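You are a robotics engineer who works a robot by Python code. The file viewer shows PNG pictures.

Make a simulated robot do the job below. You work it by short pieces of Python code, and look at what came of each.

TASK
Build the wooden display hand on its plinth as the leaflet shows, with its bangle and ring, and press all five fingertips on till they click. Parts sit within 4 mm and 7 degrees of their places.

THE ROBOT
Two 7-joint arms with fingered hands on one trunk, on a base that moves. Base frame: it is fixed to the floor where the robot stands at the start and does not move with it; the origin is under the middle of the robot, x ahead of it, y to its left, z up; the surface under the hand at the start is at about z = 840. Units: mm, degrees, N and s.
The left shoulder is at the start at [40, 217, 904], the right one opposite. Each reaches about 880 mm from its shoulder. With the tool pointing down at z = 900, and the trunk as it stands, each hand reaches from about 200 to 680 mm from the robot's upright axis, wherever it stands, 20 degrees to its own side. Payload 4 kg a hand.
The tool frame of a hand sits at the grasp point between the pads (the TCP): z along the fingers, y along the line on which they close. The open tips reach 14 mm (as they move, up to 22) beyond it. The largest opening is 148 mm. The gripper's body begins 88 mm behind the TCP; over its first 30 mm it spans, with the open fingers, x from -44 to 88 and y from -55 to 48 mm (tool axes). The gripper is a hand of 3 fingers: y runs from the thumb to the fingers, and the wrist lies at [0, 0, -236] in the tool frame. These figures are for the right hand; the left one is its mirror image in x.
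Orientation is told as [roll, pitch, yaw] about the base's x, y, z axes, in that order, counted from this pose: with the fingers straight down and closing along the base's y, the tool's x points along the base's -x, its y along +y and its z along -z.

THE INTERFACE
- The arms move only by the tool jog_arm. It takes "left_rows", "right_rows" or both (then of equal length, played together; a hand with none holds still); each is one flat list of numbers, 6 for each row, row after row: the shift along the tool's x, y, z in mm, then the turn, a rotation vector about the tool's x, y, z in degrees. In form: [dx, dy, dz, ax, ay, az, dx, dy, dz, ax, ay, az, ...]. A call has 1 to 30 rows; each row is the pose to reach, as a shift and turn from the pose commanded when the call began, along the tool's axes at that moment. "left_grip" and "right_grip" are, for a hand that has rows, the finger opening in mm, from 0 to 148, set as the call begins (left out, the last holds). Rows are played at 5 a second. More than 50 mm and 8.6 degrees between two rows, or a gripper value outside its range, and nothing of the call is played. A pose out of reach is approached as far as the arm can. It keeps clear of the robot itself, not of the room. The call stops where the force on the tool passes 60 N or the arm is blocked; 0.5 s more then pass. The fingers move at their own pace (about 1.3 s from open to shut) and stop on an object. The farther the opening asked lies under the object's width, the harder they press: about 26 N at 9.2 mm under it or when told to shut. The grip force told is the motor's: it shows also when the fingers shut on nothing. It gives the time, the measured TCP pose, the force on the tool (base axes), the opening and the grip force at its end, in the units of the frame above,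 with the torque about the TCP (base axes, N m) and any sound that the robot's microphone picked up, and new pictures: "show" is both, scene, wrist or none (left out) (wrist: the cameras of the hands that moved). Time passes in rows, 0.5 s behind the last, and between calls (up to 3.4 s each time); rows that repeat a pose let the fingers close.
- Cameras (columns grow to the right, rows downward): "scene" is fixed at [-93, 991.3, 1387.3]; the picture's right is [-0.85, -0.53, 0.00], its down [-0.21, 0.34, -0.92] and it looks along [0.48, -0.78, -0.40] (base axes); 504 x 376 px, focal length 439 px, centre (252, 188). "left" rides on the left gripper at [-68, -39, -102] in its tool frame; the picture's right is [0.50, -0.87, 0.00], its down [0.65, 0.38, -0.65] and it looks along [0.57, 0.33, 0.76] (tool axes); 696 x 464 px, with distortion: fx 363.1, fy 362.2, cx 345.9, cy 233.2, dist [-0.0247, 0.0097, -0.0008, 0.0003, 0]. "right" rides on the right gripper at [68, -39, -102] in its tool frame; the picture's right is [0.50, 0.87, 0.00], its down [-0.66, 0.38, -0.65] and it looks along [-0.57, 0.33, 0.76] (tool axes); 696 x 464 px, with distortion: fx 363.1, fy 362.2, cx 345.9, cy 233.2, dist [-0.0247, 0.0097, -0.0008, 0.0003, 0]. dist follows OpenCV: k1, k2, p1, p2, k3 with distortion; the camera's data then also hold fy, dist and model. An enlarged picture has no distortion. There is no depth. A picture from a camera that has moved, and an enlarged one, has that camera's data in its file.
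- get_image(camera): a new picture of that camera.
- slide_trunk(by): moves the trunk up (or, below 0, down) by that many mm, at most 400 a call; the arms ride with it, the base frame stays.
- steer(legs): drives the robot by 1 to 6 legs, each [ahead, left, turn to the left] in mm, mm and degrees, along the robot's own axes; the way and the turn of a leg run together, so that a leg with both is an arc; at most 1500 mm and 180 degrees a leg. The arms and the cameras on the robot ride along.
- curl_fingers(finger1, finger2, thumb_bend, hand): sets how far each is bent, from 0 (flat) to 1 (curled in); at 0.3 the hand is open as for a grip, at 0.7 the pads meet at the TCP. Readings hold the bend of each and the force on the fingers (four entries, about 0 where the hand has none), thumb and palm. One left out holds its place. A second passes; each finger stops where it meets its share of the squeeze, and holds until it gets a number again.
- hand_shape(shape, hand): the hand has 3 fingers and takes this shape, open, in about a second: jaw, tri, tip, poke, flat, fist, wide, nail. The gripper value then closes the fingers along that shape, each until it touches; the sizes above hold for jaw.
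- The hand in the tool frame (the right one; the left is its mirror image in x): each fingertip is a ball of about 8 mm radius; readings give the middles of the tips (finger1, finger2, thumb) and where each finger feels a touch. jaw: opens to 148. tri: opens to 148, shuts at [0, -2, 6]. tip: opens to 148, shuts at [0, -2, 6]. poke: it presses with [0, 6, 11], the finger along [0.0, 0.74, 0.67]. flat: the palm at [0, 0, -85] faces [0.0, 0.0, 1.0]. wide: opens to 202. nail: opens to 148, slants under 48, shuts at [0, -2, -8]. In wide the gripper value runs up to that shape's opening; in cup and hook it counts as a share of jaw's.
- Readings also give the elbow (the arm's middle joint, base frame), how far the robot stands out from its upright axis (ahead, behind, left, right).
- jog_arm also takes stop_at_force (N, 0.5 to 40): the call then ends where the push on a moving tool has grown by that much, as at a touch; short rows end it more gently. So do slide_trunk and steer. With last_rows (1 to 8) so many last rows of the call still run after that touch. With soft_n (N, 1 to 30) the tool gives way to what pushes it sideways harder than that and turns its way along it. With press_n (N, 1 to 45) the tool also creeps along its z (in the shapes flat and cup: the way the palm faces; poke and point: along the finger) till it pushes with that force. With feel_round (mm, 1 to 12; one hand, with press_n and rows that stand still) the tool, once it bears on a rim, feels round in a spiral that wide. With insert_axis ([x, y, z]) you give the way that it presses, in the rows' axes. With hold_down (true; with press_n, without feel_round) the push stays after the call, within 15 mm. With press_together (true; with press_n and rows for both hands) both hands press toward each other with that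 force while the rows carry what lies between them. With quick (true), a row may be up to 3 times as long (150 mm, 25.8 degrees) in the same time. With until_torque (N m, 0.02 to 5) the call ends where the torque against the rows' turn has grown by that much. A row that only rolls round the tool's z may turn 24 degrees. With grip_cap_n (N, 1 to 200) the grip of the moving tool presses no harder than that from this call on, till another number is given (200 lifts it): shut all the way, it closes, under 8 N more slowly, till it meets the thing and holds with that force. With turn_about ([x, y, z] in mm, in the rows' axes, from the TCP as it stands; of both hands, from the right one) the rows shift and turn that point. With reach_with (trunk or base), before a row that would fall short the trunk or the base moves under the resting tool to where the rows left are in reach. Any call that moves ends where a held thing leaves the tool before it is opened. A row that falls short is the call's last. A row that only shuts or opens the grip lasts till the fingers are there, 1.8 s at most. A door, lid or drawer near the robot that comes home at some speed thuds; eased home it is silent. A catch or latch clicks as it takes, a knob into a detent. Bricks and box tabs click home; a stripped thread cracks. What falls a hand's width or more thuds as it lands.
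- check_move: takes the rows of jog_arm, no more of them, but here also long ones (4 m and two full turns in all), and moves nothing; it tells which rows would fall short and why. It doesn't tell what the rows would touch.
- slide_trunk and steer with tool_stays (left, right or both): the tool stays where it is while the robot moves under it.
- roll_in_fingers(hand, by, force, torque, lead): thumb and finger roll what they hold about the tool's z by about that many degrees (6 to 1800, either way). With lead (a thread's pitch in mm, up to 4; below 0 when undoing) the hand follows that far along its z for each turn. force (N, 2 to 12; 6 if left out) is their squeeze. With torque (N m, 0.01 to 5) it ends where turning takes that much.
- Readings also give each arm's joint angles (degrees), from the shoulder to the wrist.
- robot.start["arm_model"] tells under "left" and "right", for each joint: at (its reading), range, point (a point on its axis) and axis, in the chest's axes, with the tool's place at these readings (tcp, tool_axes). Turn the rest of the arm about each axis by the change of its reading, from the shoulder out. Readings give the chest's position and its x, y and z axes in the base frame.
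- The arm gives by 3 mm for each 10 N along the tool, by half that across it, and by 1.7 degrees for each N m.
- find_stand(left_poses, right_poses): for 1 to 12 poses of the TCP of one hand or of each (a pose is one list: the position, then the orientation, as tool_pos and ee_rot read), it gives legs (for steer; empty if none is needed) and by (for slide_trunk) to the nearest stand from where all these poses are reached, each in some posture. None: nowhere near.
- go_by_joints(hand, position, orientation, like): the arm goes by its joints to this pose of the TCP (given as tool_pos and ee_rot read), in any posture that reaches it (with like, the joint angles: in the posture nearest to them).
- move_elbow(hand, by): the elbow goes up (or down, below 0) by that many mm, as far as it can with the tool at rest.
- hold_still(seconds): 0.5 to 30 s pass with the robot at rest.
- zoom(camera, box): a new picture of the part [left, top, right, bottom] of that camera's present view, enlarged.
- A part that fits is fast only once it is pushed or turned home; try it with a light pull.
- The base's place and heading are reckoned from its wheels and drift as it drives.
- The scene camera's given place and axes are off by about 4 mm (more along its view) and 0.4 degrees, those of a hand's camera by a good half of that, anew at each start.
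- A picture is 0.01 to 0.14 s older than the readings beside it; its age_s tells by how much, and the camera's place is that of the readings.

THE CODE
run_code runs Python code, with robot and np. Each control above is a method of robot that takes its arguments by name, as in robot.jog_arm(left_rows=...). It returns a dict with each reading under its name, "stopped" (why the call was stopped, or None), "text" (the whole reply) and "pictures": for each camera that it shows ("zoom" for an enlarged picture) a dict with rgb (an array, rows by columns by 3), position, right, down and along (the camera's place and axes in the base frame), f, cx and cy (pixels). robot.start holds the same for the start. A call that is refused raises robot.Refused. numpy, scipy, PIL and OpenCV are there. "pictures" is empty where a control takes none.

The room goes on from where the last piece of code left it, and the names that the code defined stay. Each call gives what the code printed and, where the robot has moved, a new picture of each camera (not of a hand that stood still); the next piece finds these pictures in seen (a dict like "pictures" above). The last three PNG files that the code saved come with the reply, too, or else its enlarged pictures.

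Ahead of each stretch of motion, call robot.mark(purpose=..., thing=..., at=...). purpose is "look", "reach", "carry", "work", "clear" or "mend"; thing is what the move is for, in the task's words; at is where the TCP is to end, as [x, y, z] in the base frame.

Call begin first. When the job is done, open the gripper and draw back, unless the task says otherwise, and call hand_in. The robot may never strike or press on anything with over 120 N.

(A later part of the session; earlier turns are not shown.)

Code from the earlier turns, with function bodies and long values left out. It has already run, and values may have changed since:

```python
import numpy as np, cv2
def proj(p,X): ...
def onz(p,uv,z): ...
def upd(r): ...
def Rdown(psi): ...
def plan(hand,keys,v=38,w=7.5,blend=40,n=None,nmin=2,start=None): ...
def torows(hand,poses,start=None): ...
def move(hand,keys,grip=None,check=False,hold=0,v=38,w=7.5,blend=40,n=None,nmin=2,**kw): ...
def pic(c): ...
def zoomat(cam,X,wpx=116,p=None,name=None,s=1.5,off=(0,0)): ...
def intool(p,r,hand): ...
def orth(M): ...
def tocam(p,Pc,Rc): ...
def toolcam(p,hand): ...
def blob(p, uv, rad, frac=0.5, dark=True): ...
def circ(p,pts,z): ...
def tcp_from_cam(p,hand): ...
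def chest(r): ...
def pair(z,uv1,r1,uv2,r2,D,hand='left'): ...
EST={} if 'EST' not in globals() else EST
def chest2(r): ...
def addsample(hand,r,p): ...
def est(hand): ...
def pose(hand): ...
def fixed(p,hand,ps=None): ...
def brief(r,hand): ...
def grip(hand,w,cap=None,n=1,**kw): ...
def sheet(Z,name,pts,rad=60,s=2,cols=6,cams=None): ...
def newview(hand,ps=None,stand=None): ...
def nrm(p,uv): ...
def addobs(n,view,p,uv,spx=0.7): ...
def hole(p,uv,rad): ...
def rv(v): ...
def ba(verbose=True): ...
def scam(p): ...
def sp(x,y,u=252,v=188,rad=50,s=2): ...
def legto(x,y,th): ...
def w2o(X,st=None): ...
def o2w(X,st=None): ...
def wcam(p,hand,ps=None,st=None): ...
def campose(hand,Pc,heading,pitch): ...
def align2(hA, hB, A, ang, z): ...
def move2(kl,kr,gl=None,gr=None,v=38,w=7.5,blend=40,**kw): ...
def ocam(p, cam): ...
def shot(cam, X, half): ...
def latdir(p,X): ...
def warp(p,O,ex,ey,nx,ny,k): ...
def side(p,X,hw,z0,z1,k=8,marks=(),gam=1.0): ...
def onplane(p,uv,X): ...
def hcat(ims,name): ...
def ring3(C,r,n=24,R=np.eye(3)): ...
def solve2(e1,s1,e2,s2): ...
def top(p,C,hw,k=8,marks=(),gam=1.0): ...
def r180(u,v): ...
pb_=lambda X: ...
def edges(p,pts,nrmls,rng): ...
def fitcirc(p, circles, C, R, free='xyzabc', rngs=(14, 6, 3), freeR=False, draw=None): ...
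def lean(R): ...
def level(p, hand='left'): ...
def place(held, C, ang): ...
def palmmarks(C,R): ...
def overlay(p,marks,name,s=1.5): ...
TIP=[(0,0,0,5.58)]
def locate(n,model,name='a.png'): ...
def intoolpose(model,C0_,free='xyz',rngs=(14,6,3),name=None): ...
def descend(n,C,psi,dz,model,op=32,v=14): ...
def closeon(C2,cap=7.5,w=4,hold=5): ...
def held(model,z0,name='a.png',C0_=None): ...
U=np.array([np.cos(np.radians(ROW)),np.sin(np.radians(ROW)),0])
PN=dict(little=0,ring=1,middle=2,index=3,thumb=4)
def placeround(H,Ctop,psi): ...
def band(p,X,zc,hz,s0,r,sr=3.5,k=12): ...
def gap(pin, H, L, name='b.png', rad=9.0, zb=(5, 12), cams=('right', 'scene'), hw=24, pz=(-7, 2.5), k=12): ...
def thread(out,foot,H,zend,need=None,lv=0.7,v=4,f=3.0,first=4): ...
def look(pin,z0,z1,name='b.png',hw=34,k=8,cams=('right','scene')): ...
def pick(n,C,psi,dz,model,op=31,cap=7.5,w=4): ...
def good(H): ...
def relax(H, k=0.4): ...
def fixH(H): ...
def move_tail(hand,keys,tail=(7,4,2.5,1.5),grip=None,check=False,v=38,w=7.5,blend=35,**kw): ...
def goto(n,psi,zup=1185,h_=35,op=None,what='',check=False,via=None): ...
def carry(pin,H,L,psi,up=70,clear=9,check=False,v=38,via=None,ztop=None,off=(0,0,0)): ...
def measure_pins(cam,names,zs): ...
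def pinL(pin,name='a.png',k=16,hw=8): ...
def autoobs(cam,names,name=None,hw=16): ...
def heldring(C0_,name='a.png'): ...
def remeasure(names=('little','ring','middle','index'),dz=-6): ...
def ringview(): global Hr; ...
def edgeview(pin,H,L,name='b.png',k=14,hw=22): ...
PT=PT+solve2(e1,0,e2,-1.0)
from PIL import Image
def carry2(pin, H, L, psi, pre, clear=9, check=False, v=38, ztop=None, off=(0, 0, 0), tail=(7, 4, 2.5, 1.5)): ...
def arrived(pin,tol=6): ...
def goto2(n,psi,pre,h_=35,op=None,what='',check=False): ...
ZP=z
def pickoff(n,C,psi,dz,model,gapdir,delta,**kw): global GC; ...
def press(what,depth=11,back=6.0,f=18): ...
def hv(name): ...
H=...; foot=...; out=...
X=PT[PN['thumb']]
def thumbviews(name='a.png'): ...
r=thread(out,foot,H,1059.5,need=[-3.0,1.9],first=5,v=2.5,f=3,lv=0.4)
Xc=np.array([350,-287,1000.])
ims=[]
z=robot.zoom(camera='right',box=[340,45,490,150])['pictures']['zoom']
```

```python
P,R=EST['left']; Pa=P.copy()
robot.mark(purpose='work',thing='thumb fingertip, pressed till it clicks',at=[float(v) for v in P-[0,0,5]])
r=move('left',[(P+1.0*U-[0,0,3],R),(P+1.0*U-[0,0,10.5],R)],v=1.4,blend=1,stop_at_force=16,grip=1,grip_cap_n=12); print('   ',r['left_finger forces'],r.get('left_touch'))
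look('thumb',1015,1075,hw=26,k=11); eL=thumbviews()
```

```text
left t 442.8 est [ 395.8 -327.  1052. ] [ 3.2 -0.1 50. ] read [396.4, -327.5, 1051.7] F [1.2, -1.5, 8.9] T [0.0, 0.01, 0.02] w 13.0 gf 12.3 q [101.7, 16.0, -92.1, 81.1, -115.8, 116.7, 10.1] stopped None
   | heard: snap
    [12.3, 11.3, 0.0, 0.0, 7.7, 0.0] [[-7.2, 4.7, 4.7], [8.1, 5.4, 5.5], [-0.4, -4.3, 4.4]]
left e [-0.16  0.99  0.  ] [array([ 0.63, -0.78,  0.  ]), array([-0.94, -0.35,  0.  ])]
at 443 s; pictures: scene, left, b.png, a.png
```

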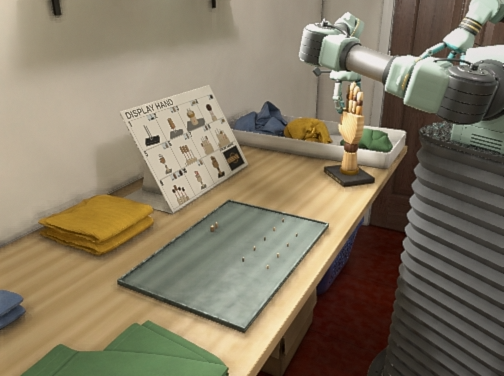

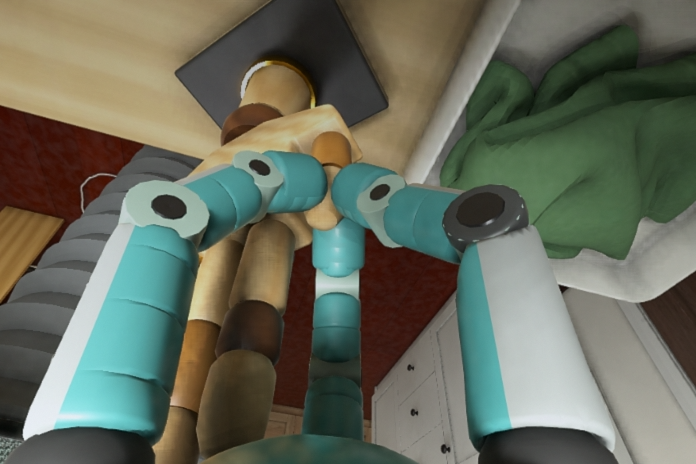

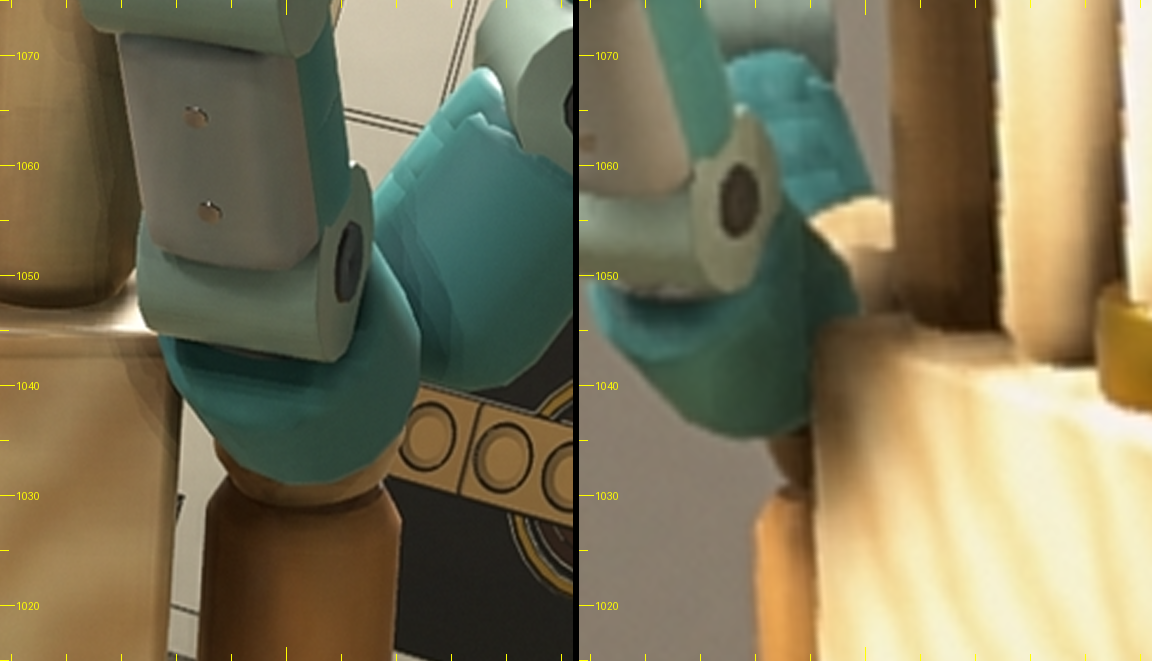

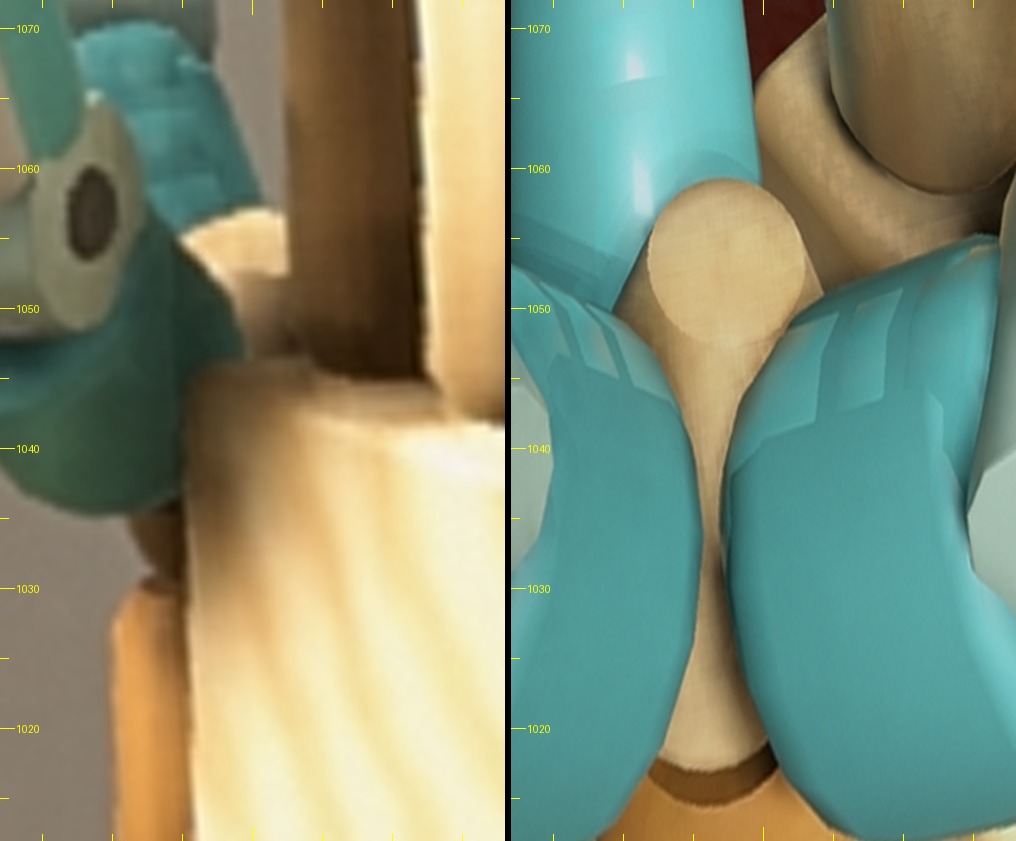

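```python
P,R=EST['left']
robot.mark(purpose='work',thing='thumb fingertip, light pull to check',at=[float(v) for v in np.r_[Pa[:2],1056.5]])
r=move('left',[(P-1.2*U+[0,0,7.2],R)],v=2,hold=2); print('   mean',r.get('left_mean force'))
look('thumb',1015,1075,hw=26,k=11)
ims=[]
for cam in ('right','scene'):
    p=shot(cam,[Xc[0],Xc[1],995],[60,60,160]); ims.append(side(p,Xc,85,815,1155,3)[0])
hcat(ims,'a.png')
```

```text
left t 444.7 est [ 394.5 -324.6 1055.3] [ 3.4 -0.1 50. ] read [395.1, -325.0, 1055.0] F [-0.9, 0.3, -0.8] T [0.0, -0.02, 0.01] w 12.4 gf 11.8 q [102.1, 16.2, -92.1, 81.5, -115.5, 117.1, 10.1] stopped None
   mean [-0.75, 0.48, -0.84]
at 445 s; pictures: scene, left, b.png, a.png
```

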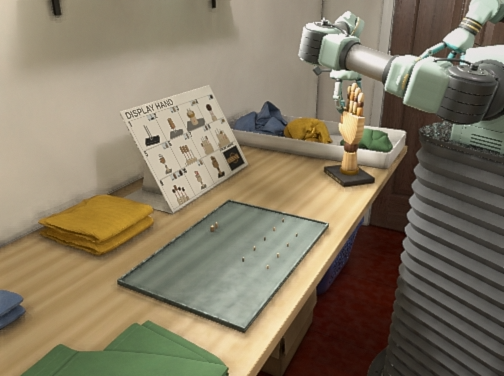

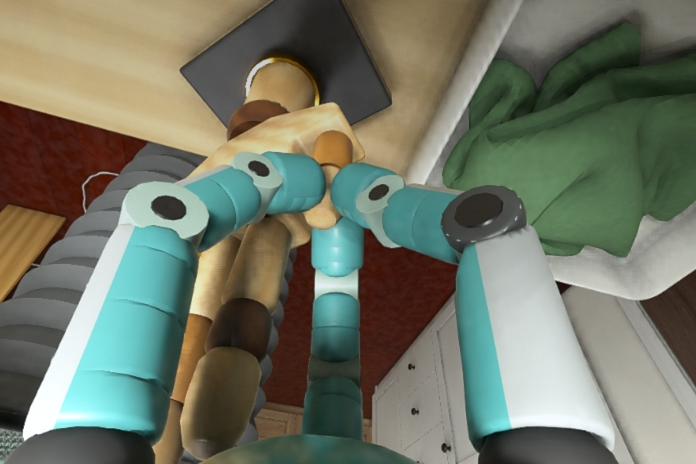

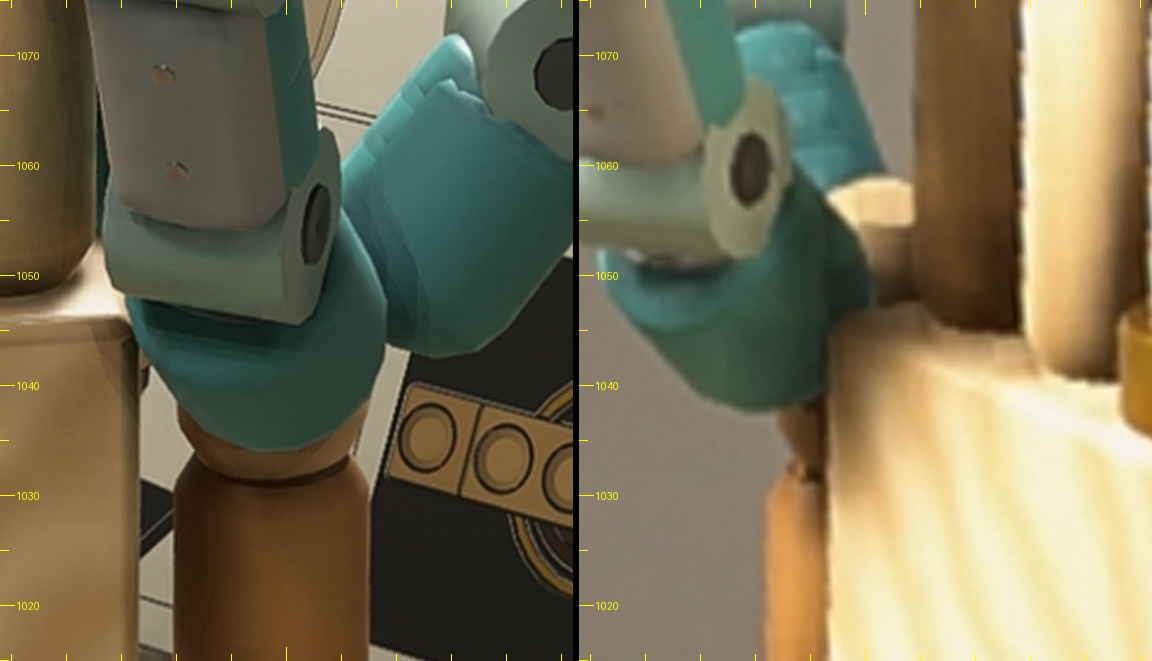

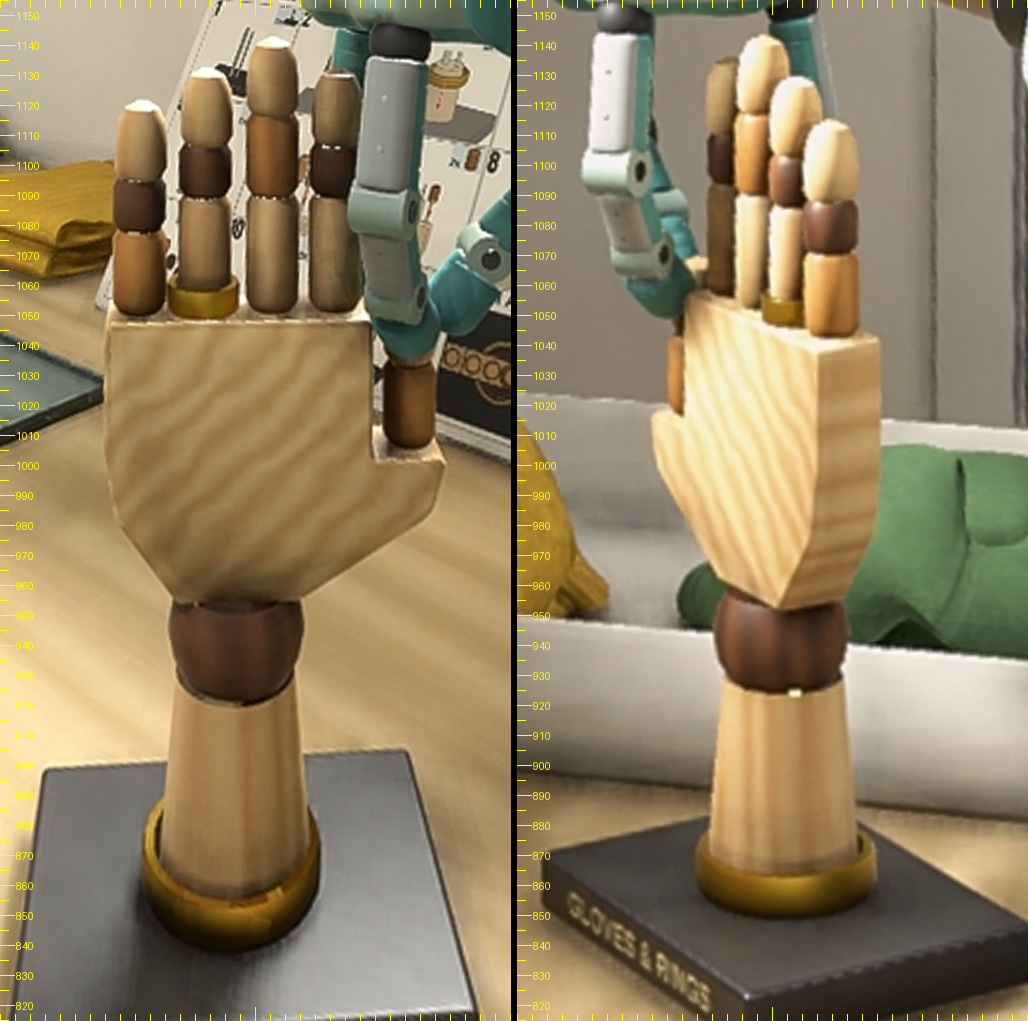

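```python
P,R=EST['left']; End=np.array([480.,-130.,1205.])
robot.mark(purpose='clear',thing='the finished display hand',at=[float(v) for v in End])
ps=[(P,R),(P+2*U,R),(P+3.5*U+[0,0,4],R),(P+5*U+[0,0,14],R),(P+7*U+[0,0,32],R),(P+10*U+[0,0,58],R),(P+14*U+[0,0,90],R),(P+18*U+[0,0,120],R),(P+21*U+[0,0,142],R)]
r=upd(robot.jog_arm(left_rows=torows('left',ps),left_grip=26,grip_cap_n=7.5)); brief(r,'left')
if not r['stopped'] and EST['left'][0][2]>1190:
    keys=[(End,Rdown(20))]
    c=move('left',keys,check=True)
    if 'every row' in c['text']: r=move('left',keys,grip=100,v=30)
ims=[]
for cam in ('right','scene'):
    p=shot(cam,[Xc[0],Xc[1],995],[60,60,160]); ims.append(side(p,Xc,85,815,1155,3)[0])
hcat(ims,'a.png')
look('middle',995,1150,hw=62,k=6,cams=('right',))
```

```text
left t 447.9 est [ 410.6 -337.6 1198.5] [ 3.4 -0.1 49.9] read [411.1, -337.9, 1198.2] F [0.3, 0.2, 0.6] T [-0.02, 0.02, 0.02] w 26.3 gf 0.0 q [117.8, 8.4, -97.0, 59.5, -110.7, 131.2, -11.7] stopped None
8 rows: every row is in reach
left fingertips at the last pose, as now bent (base frame): [[493.0, -115.0, 1198.0], [460.0, -127.0, 1197.0], [487.0, -150.0, 1197.0]]
left t 450.5 est [ 478.8 -129.3 1202.6] [-0.4  0.5 20.2] read [480.1, -129.8, 1202.2] F [0.6, -0.2, 0.1] T [-0.01, -0.02, -0.02] w 98.5 gf 0.0 q [125.1, 38.0, -104.9, 78.3, -110.1, 128.1, -52.3] stopped None
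at 451 s; pictures: scene, left, a.png, b.png
```

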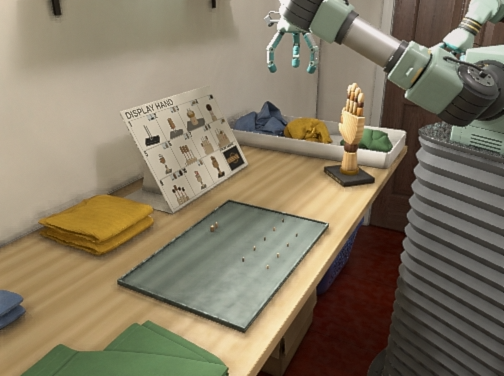

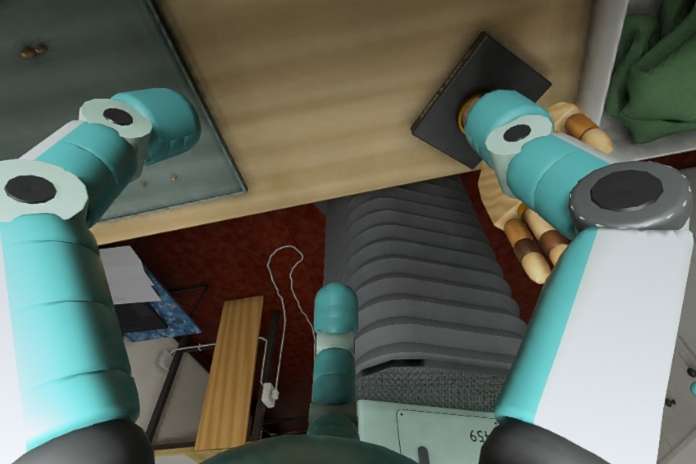

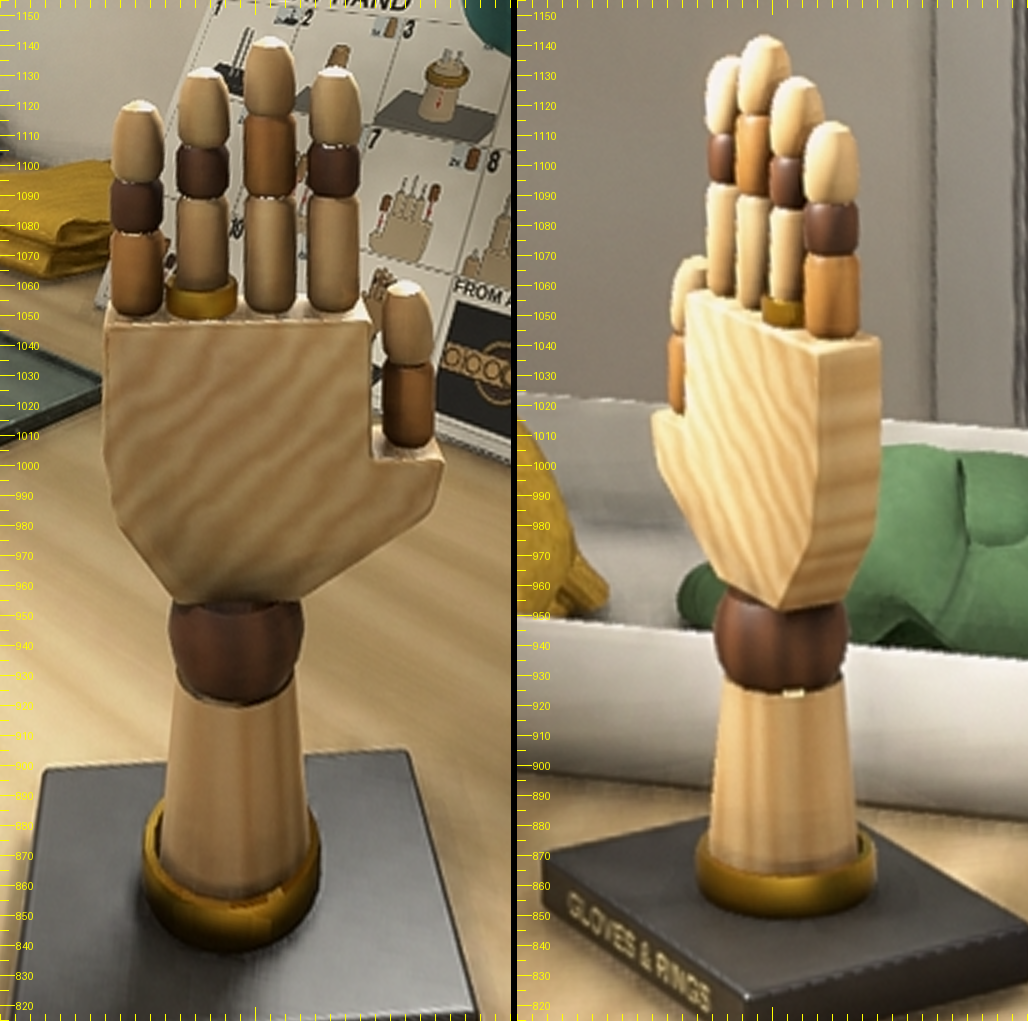

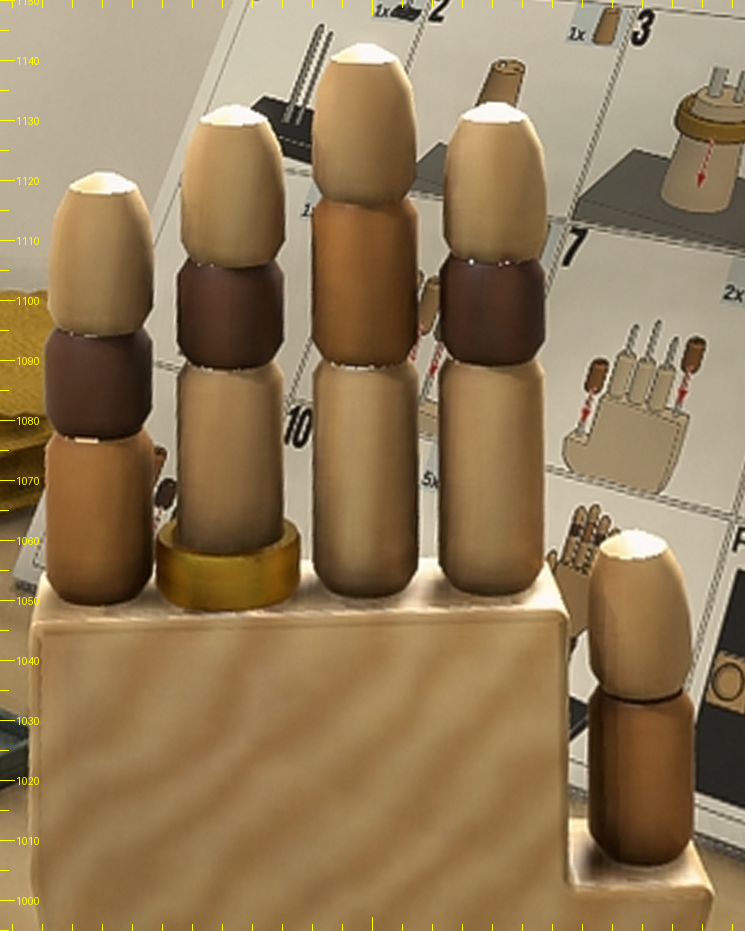

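```python
ims=[]
for pin,z0 in (('thumb',1022),('index',1096)):
    X=PT[PN[pin]]; p=shot('right',[X[0],X[1],z0+20],[11,11,22]); ims.append(side(p,X,15,z0,z0+42,18)[0])
hcat(ims,'a.png')
z=robot.zoom(camera='scene',box=[112,75,262,220])['pictures']['zoom']; Image.fromarray(z['rgb']).resize((1000,int(1000*z['rgb'].shape[0]/z['rgb'].shape[1])),Image.LANCZOS).save('b.png')
z=robot.zoom(camera='scene',box=[100,150,400,340])['pictures']['zoom']; Image.fromarray(z['rgb']).resize((1000,int(1000*z['rgb'].shape[0]/z['rgb'].shape[1])),Image.LANCZOS).save('c.png')
```

```text
at 451 s; pictures: a.png, b.png, c.png
```

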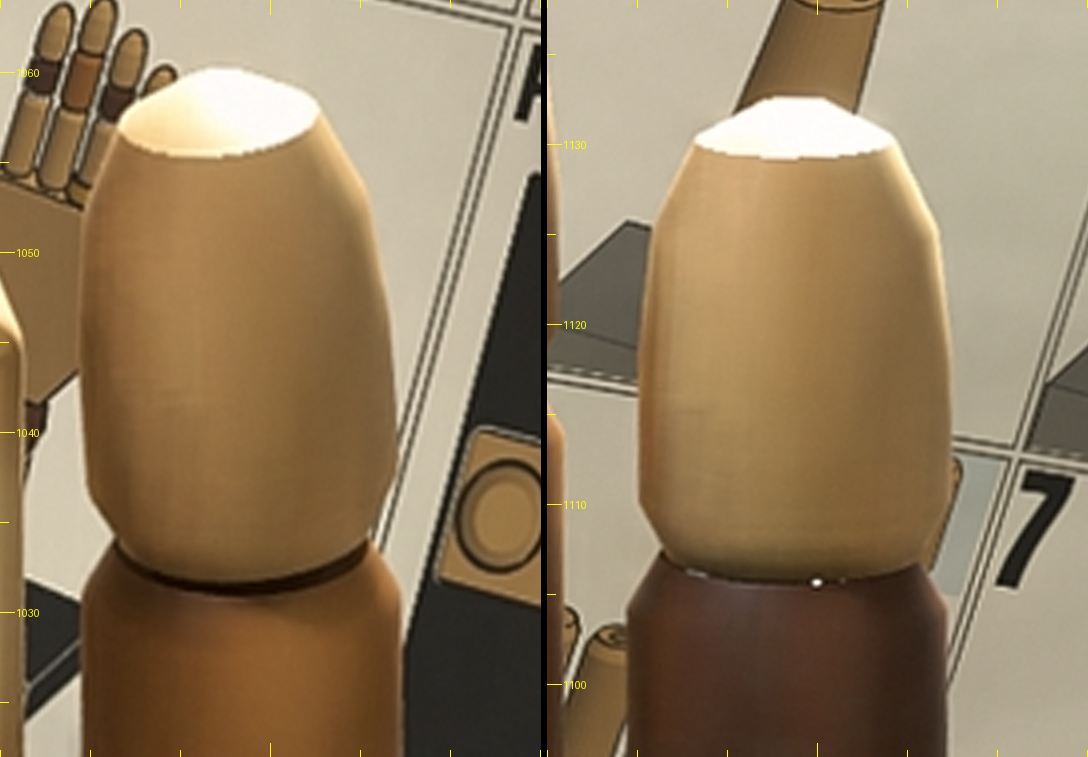

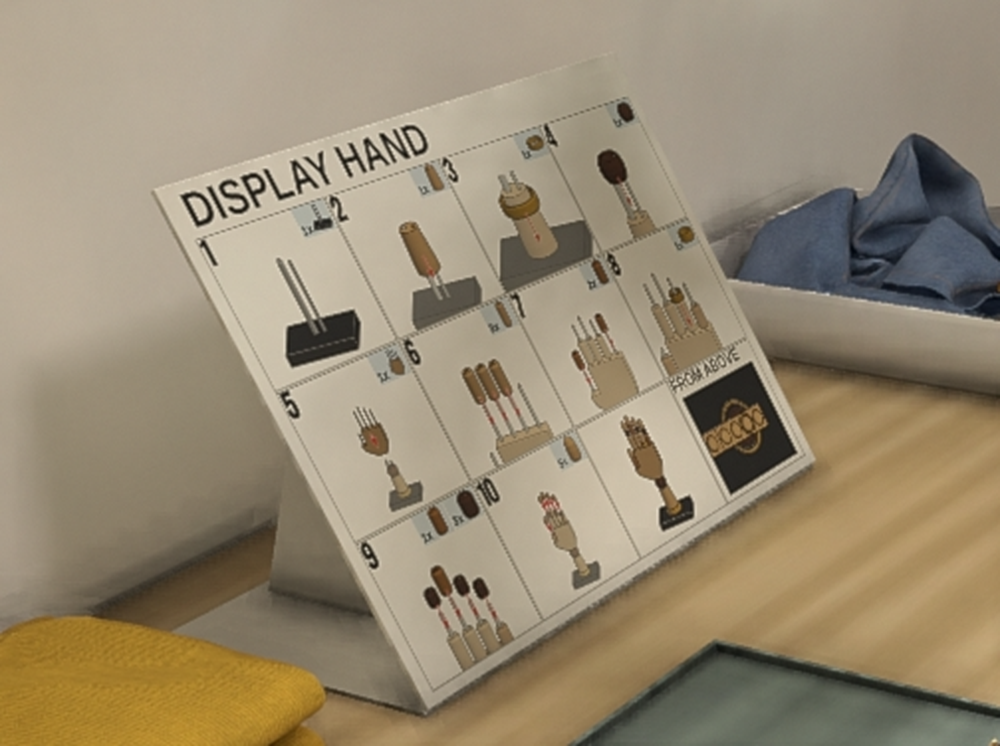

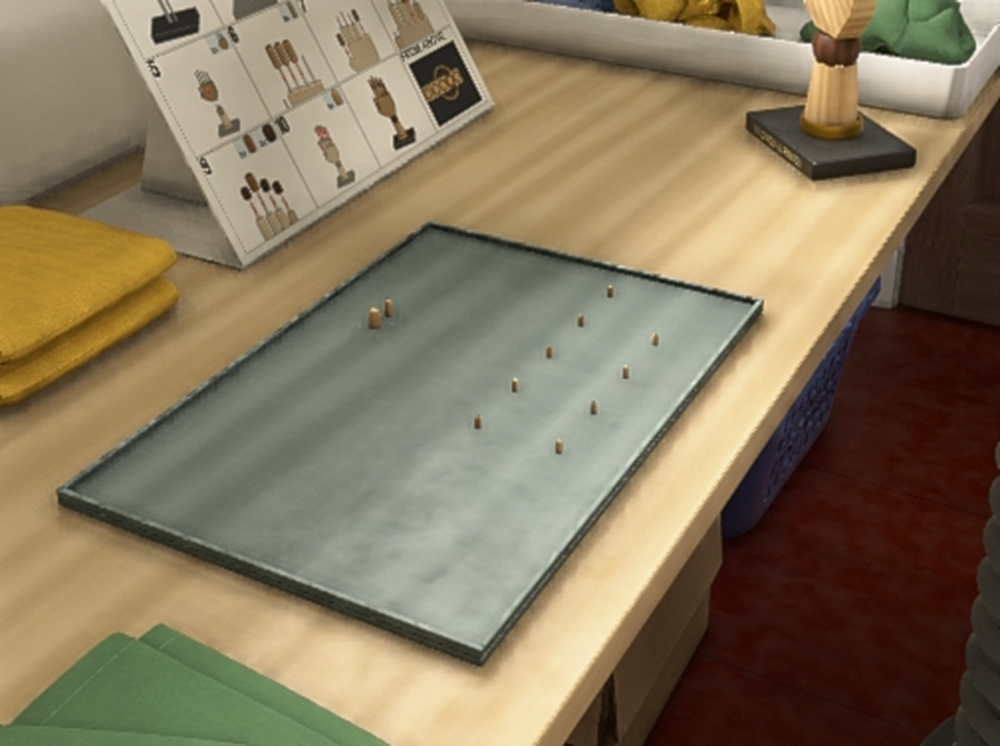

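```python
X=PT[PN['thumb']]; ims=[]
for cam in ('right','scene','left'):
    p=shot(cam,[X[0],X[1],1034],[12,12,32]); e,d=latdir(p,X); print(cam,e.round(2),np.round(p['position'],0))
    ims.append(side(p,X,14,1000,1066,14)[0])
hcat(ims,'a.png')
p=shot('right',[X[0],X[1],1056],[8,8,6])
Cc,Rc,rd,e=fitcirc(p,TIP,np.array([X[0]-1.5,X[1]+2,1057.3]),np.eye(3),free='xyzab',rngs=(12,6,3),draw='b.png'); print(Cc.round(2),lean(Rc),e)
```

```text
right [ 0.63 -0.78  0.  ] [  69. -580. 1203.]
scene [-0.94 -0.35  0.  ] [ -94.  991. 1385.]
left [-0.73  0.69  0.  ] [ 556. -146. 1306.]
[ 391.95 -316.43 1056.08] [-4.57  1.32] 0.13106706947975771
at 451 s; pictures: a.png, b.png
```

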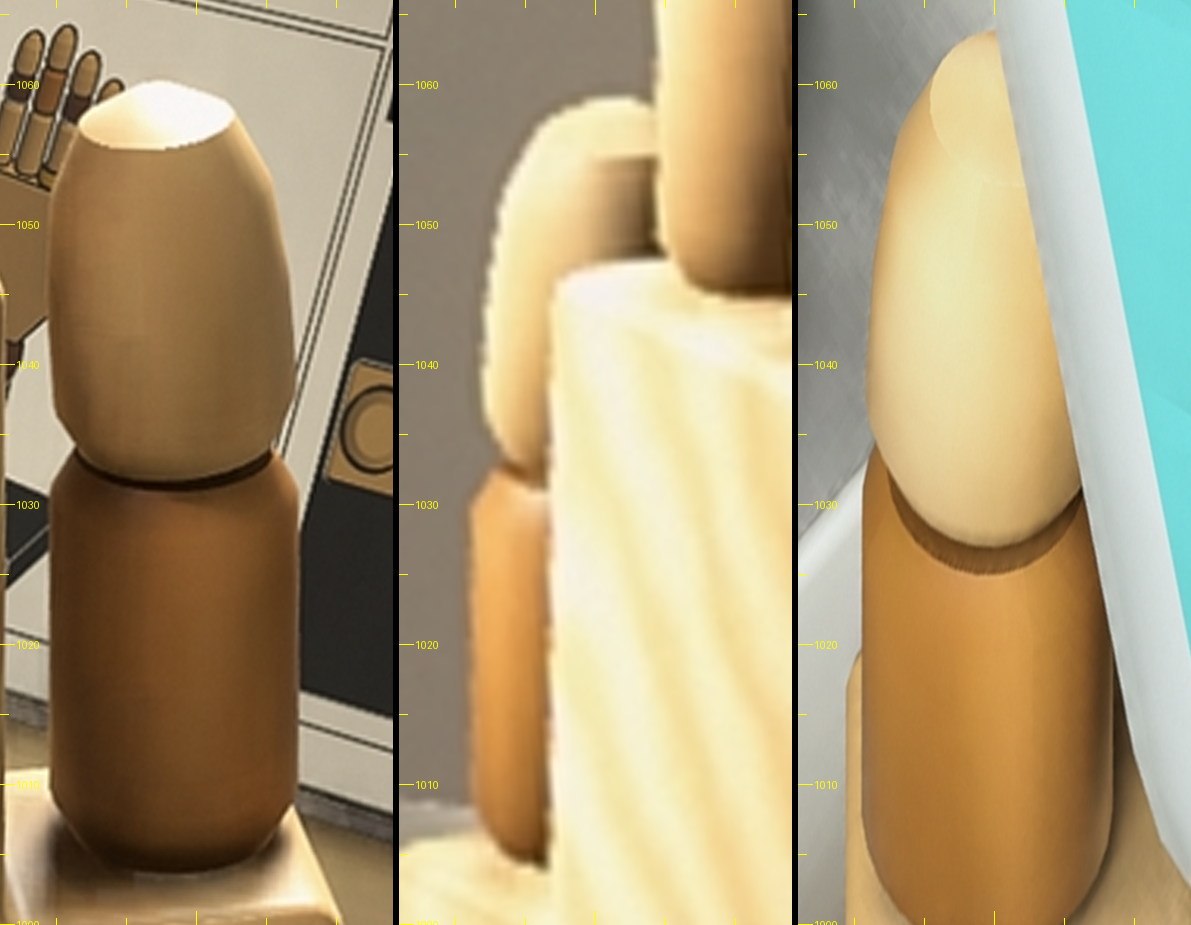

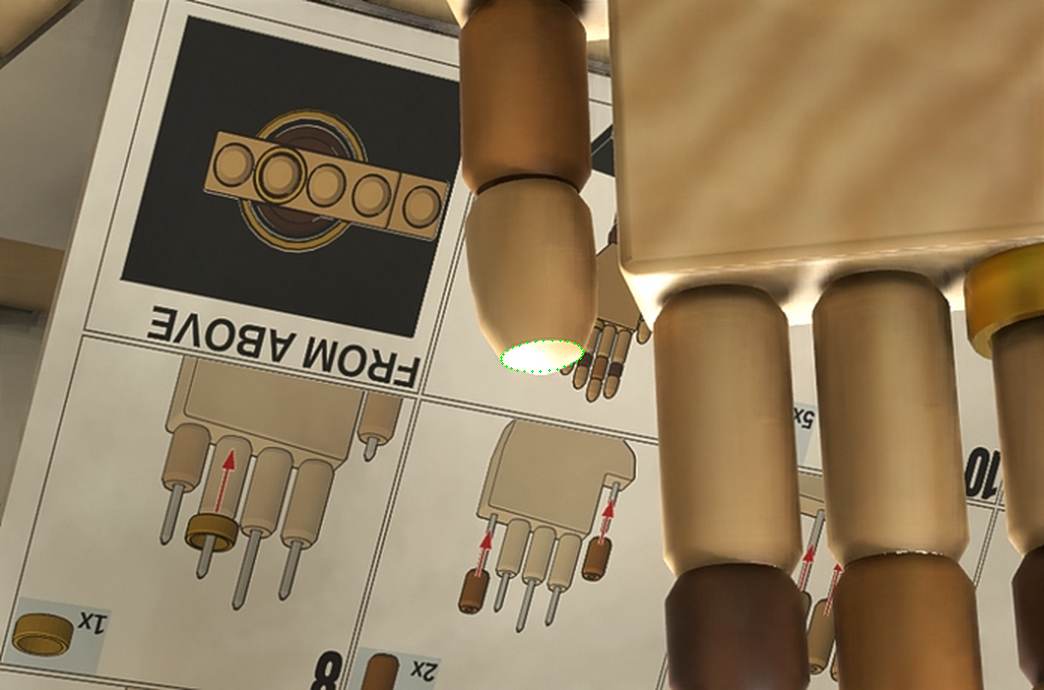

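Request:
hand_in()

```text
Handed in.
```

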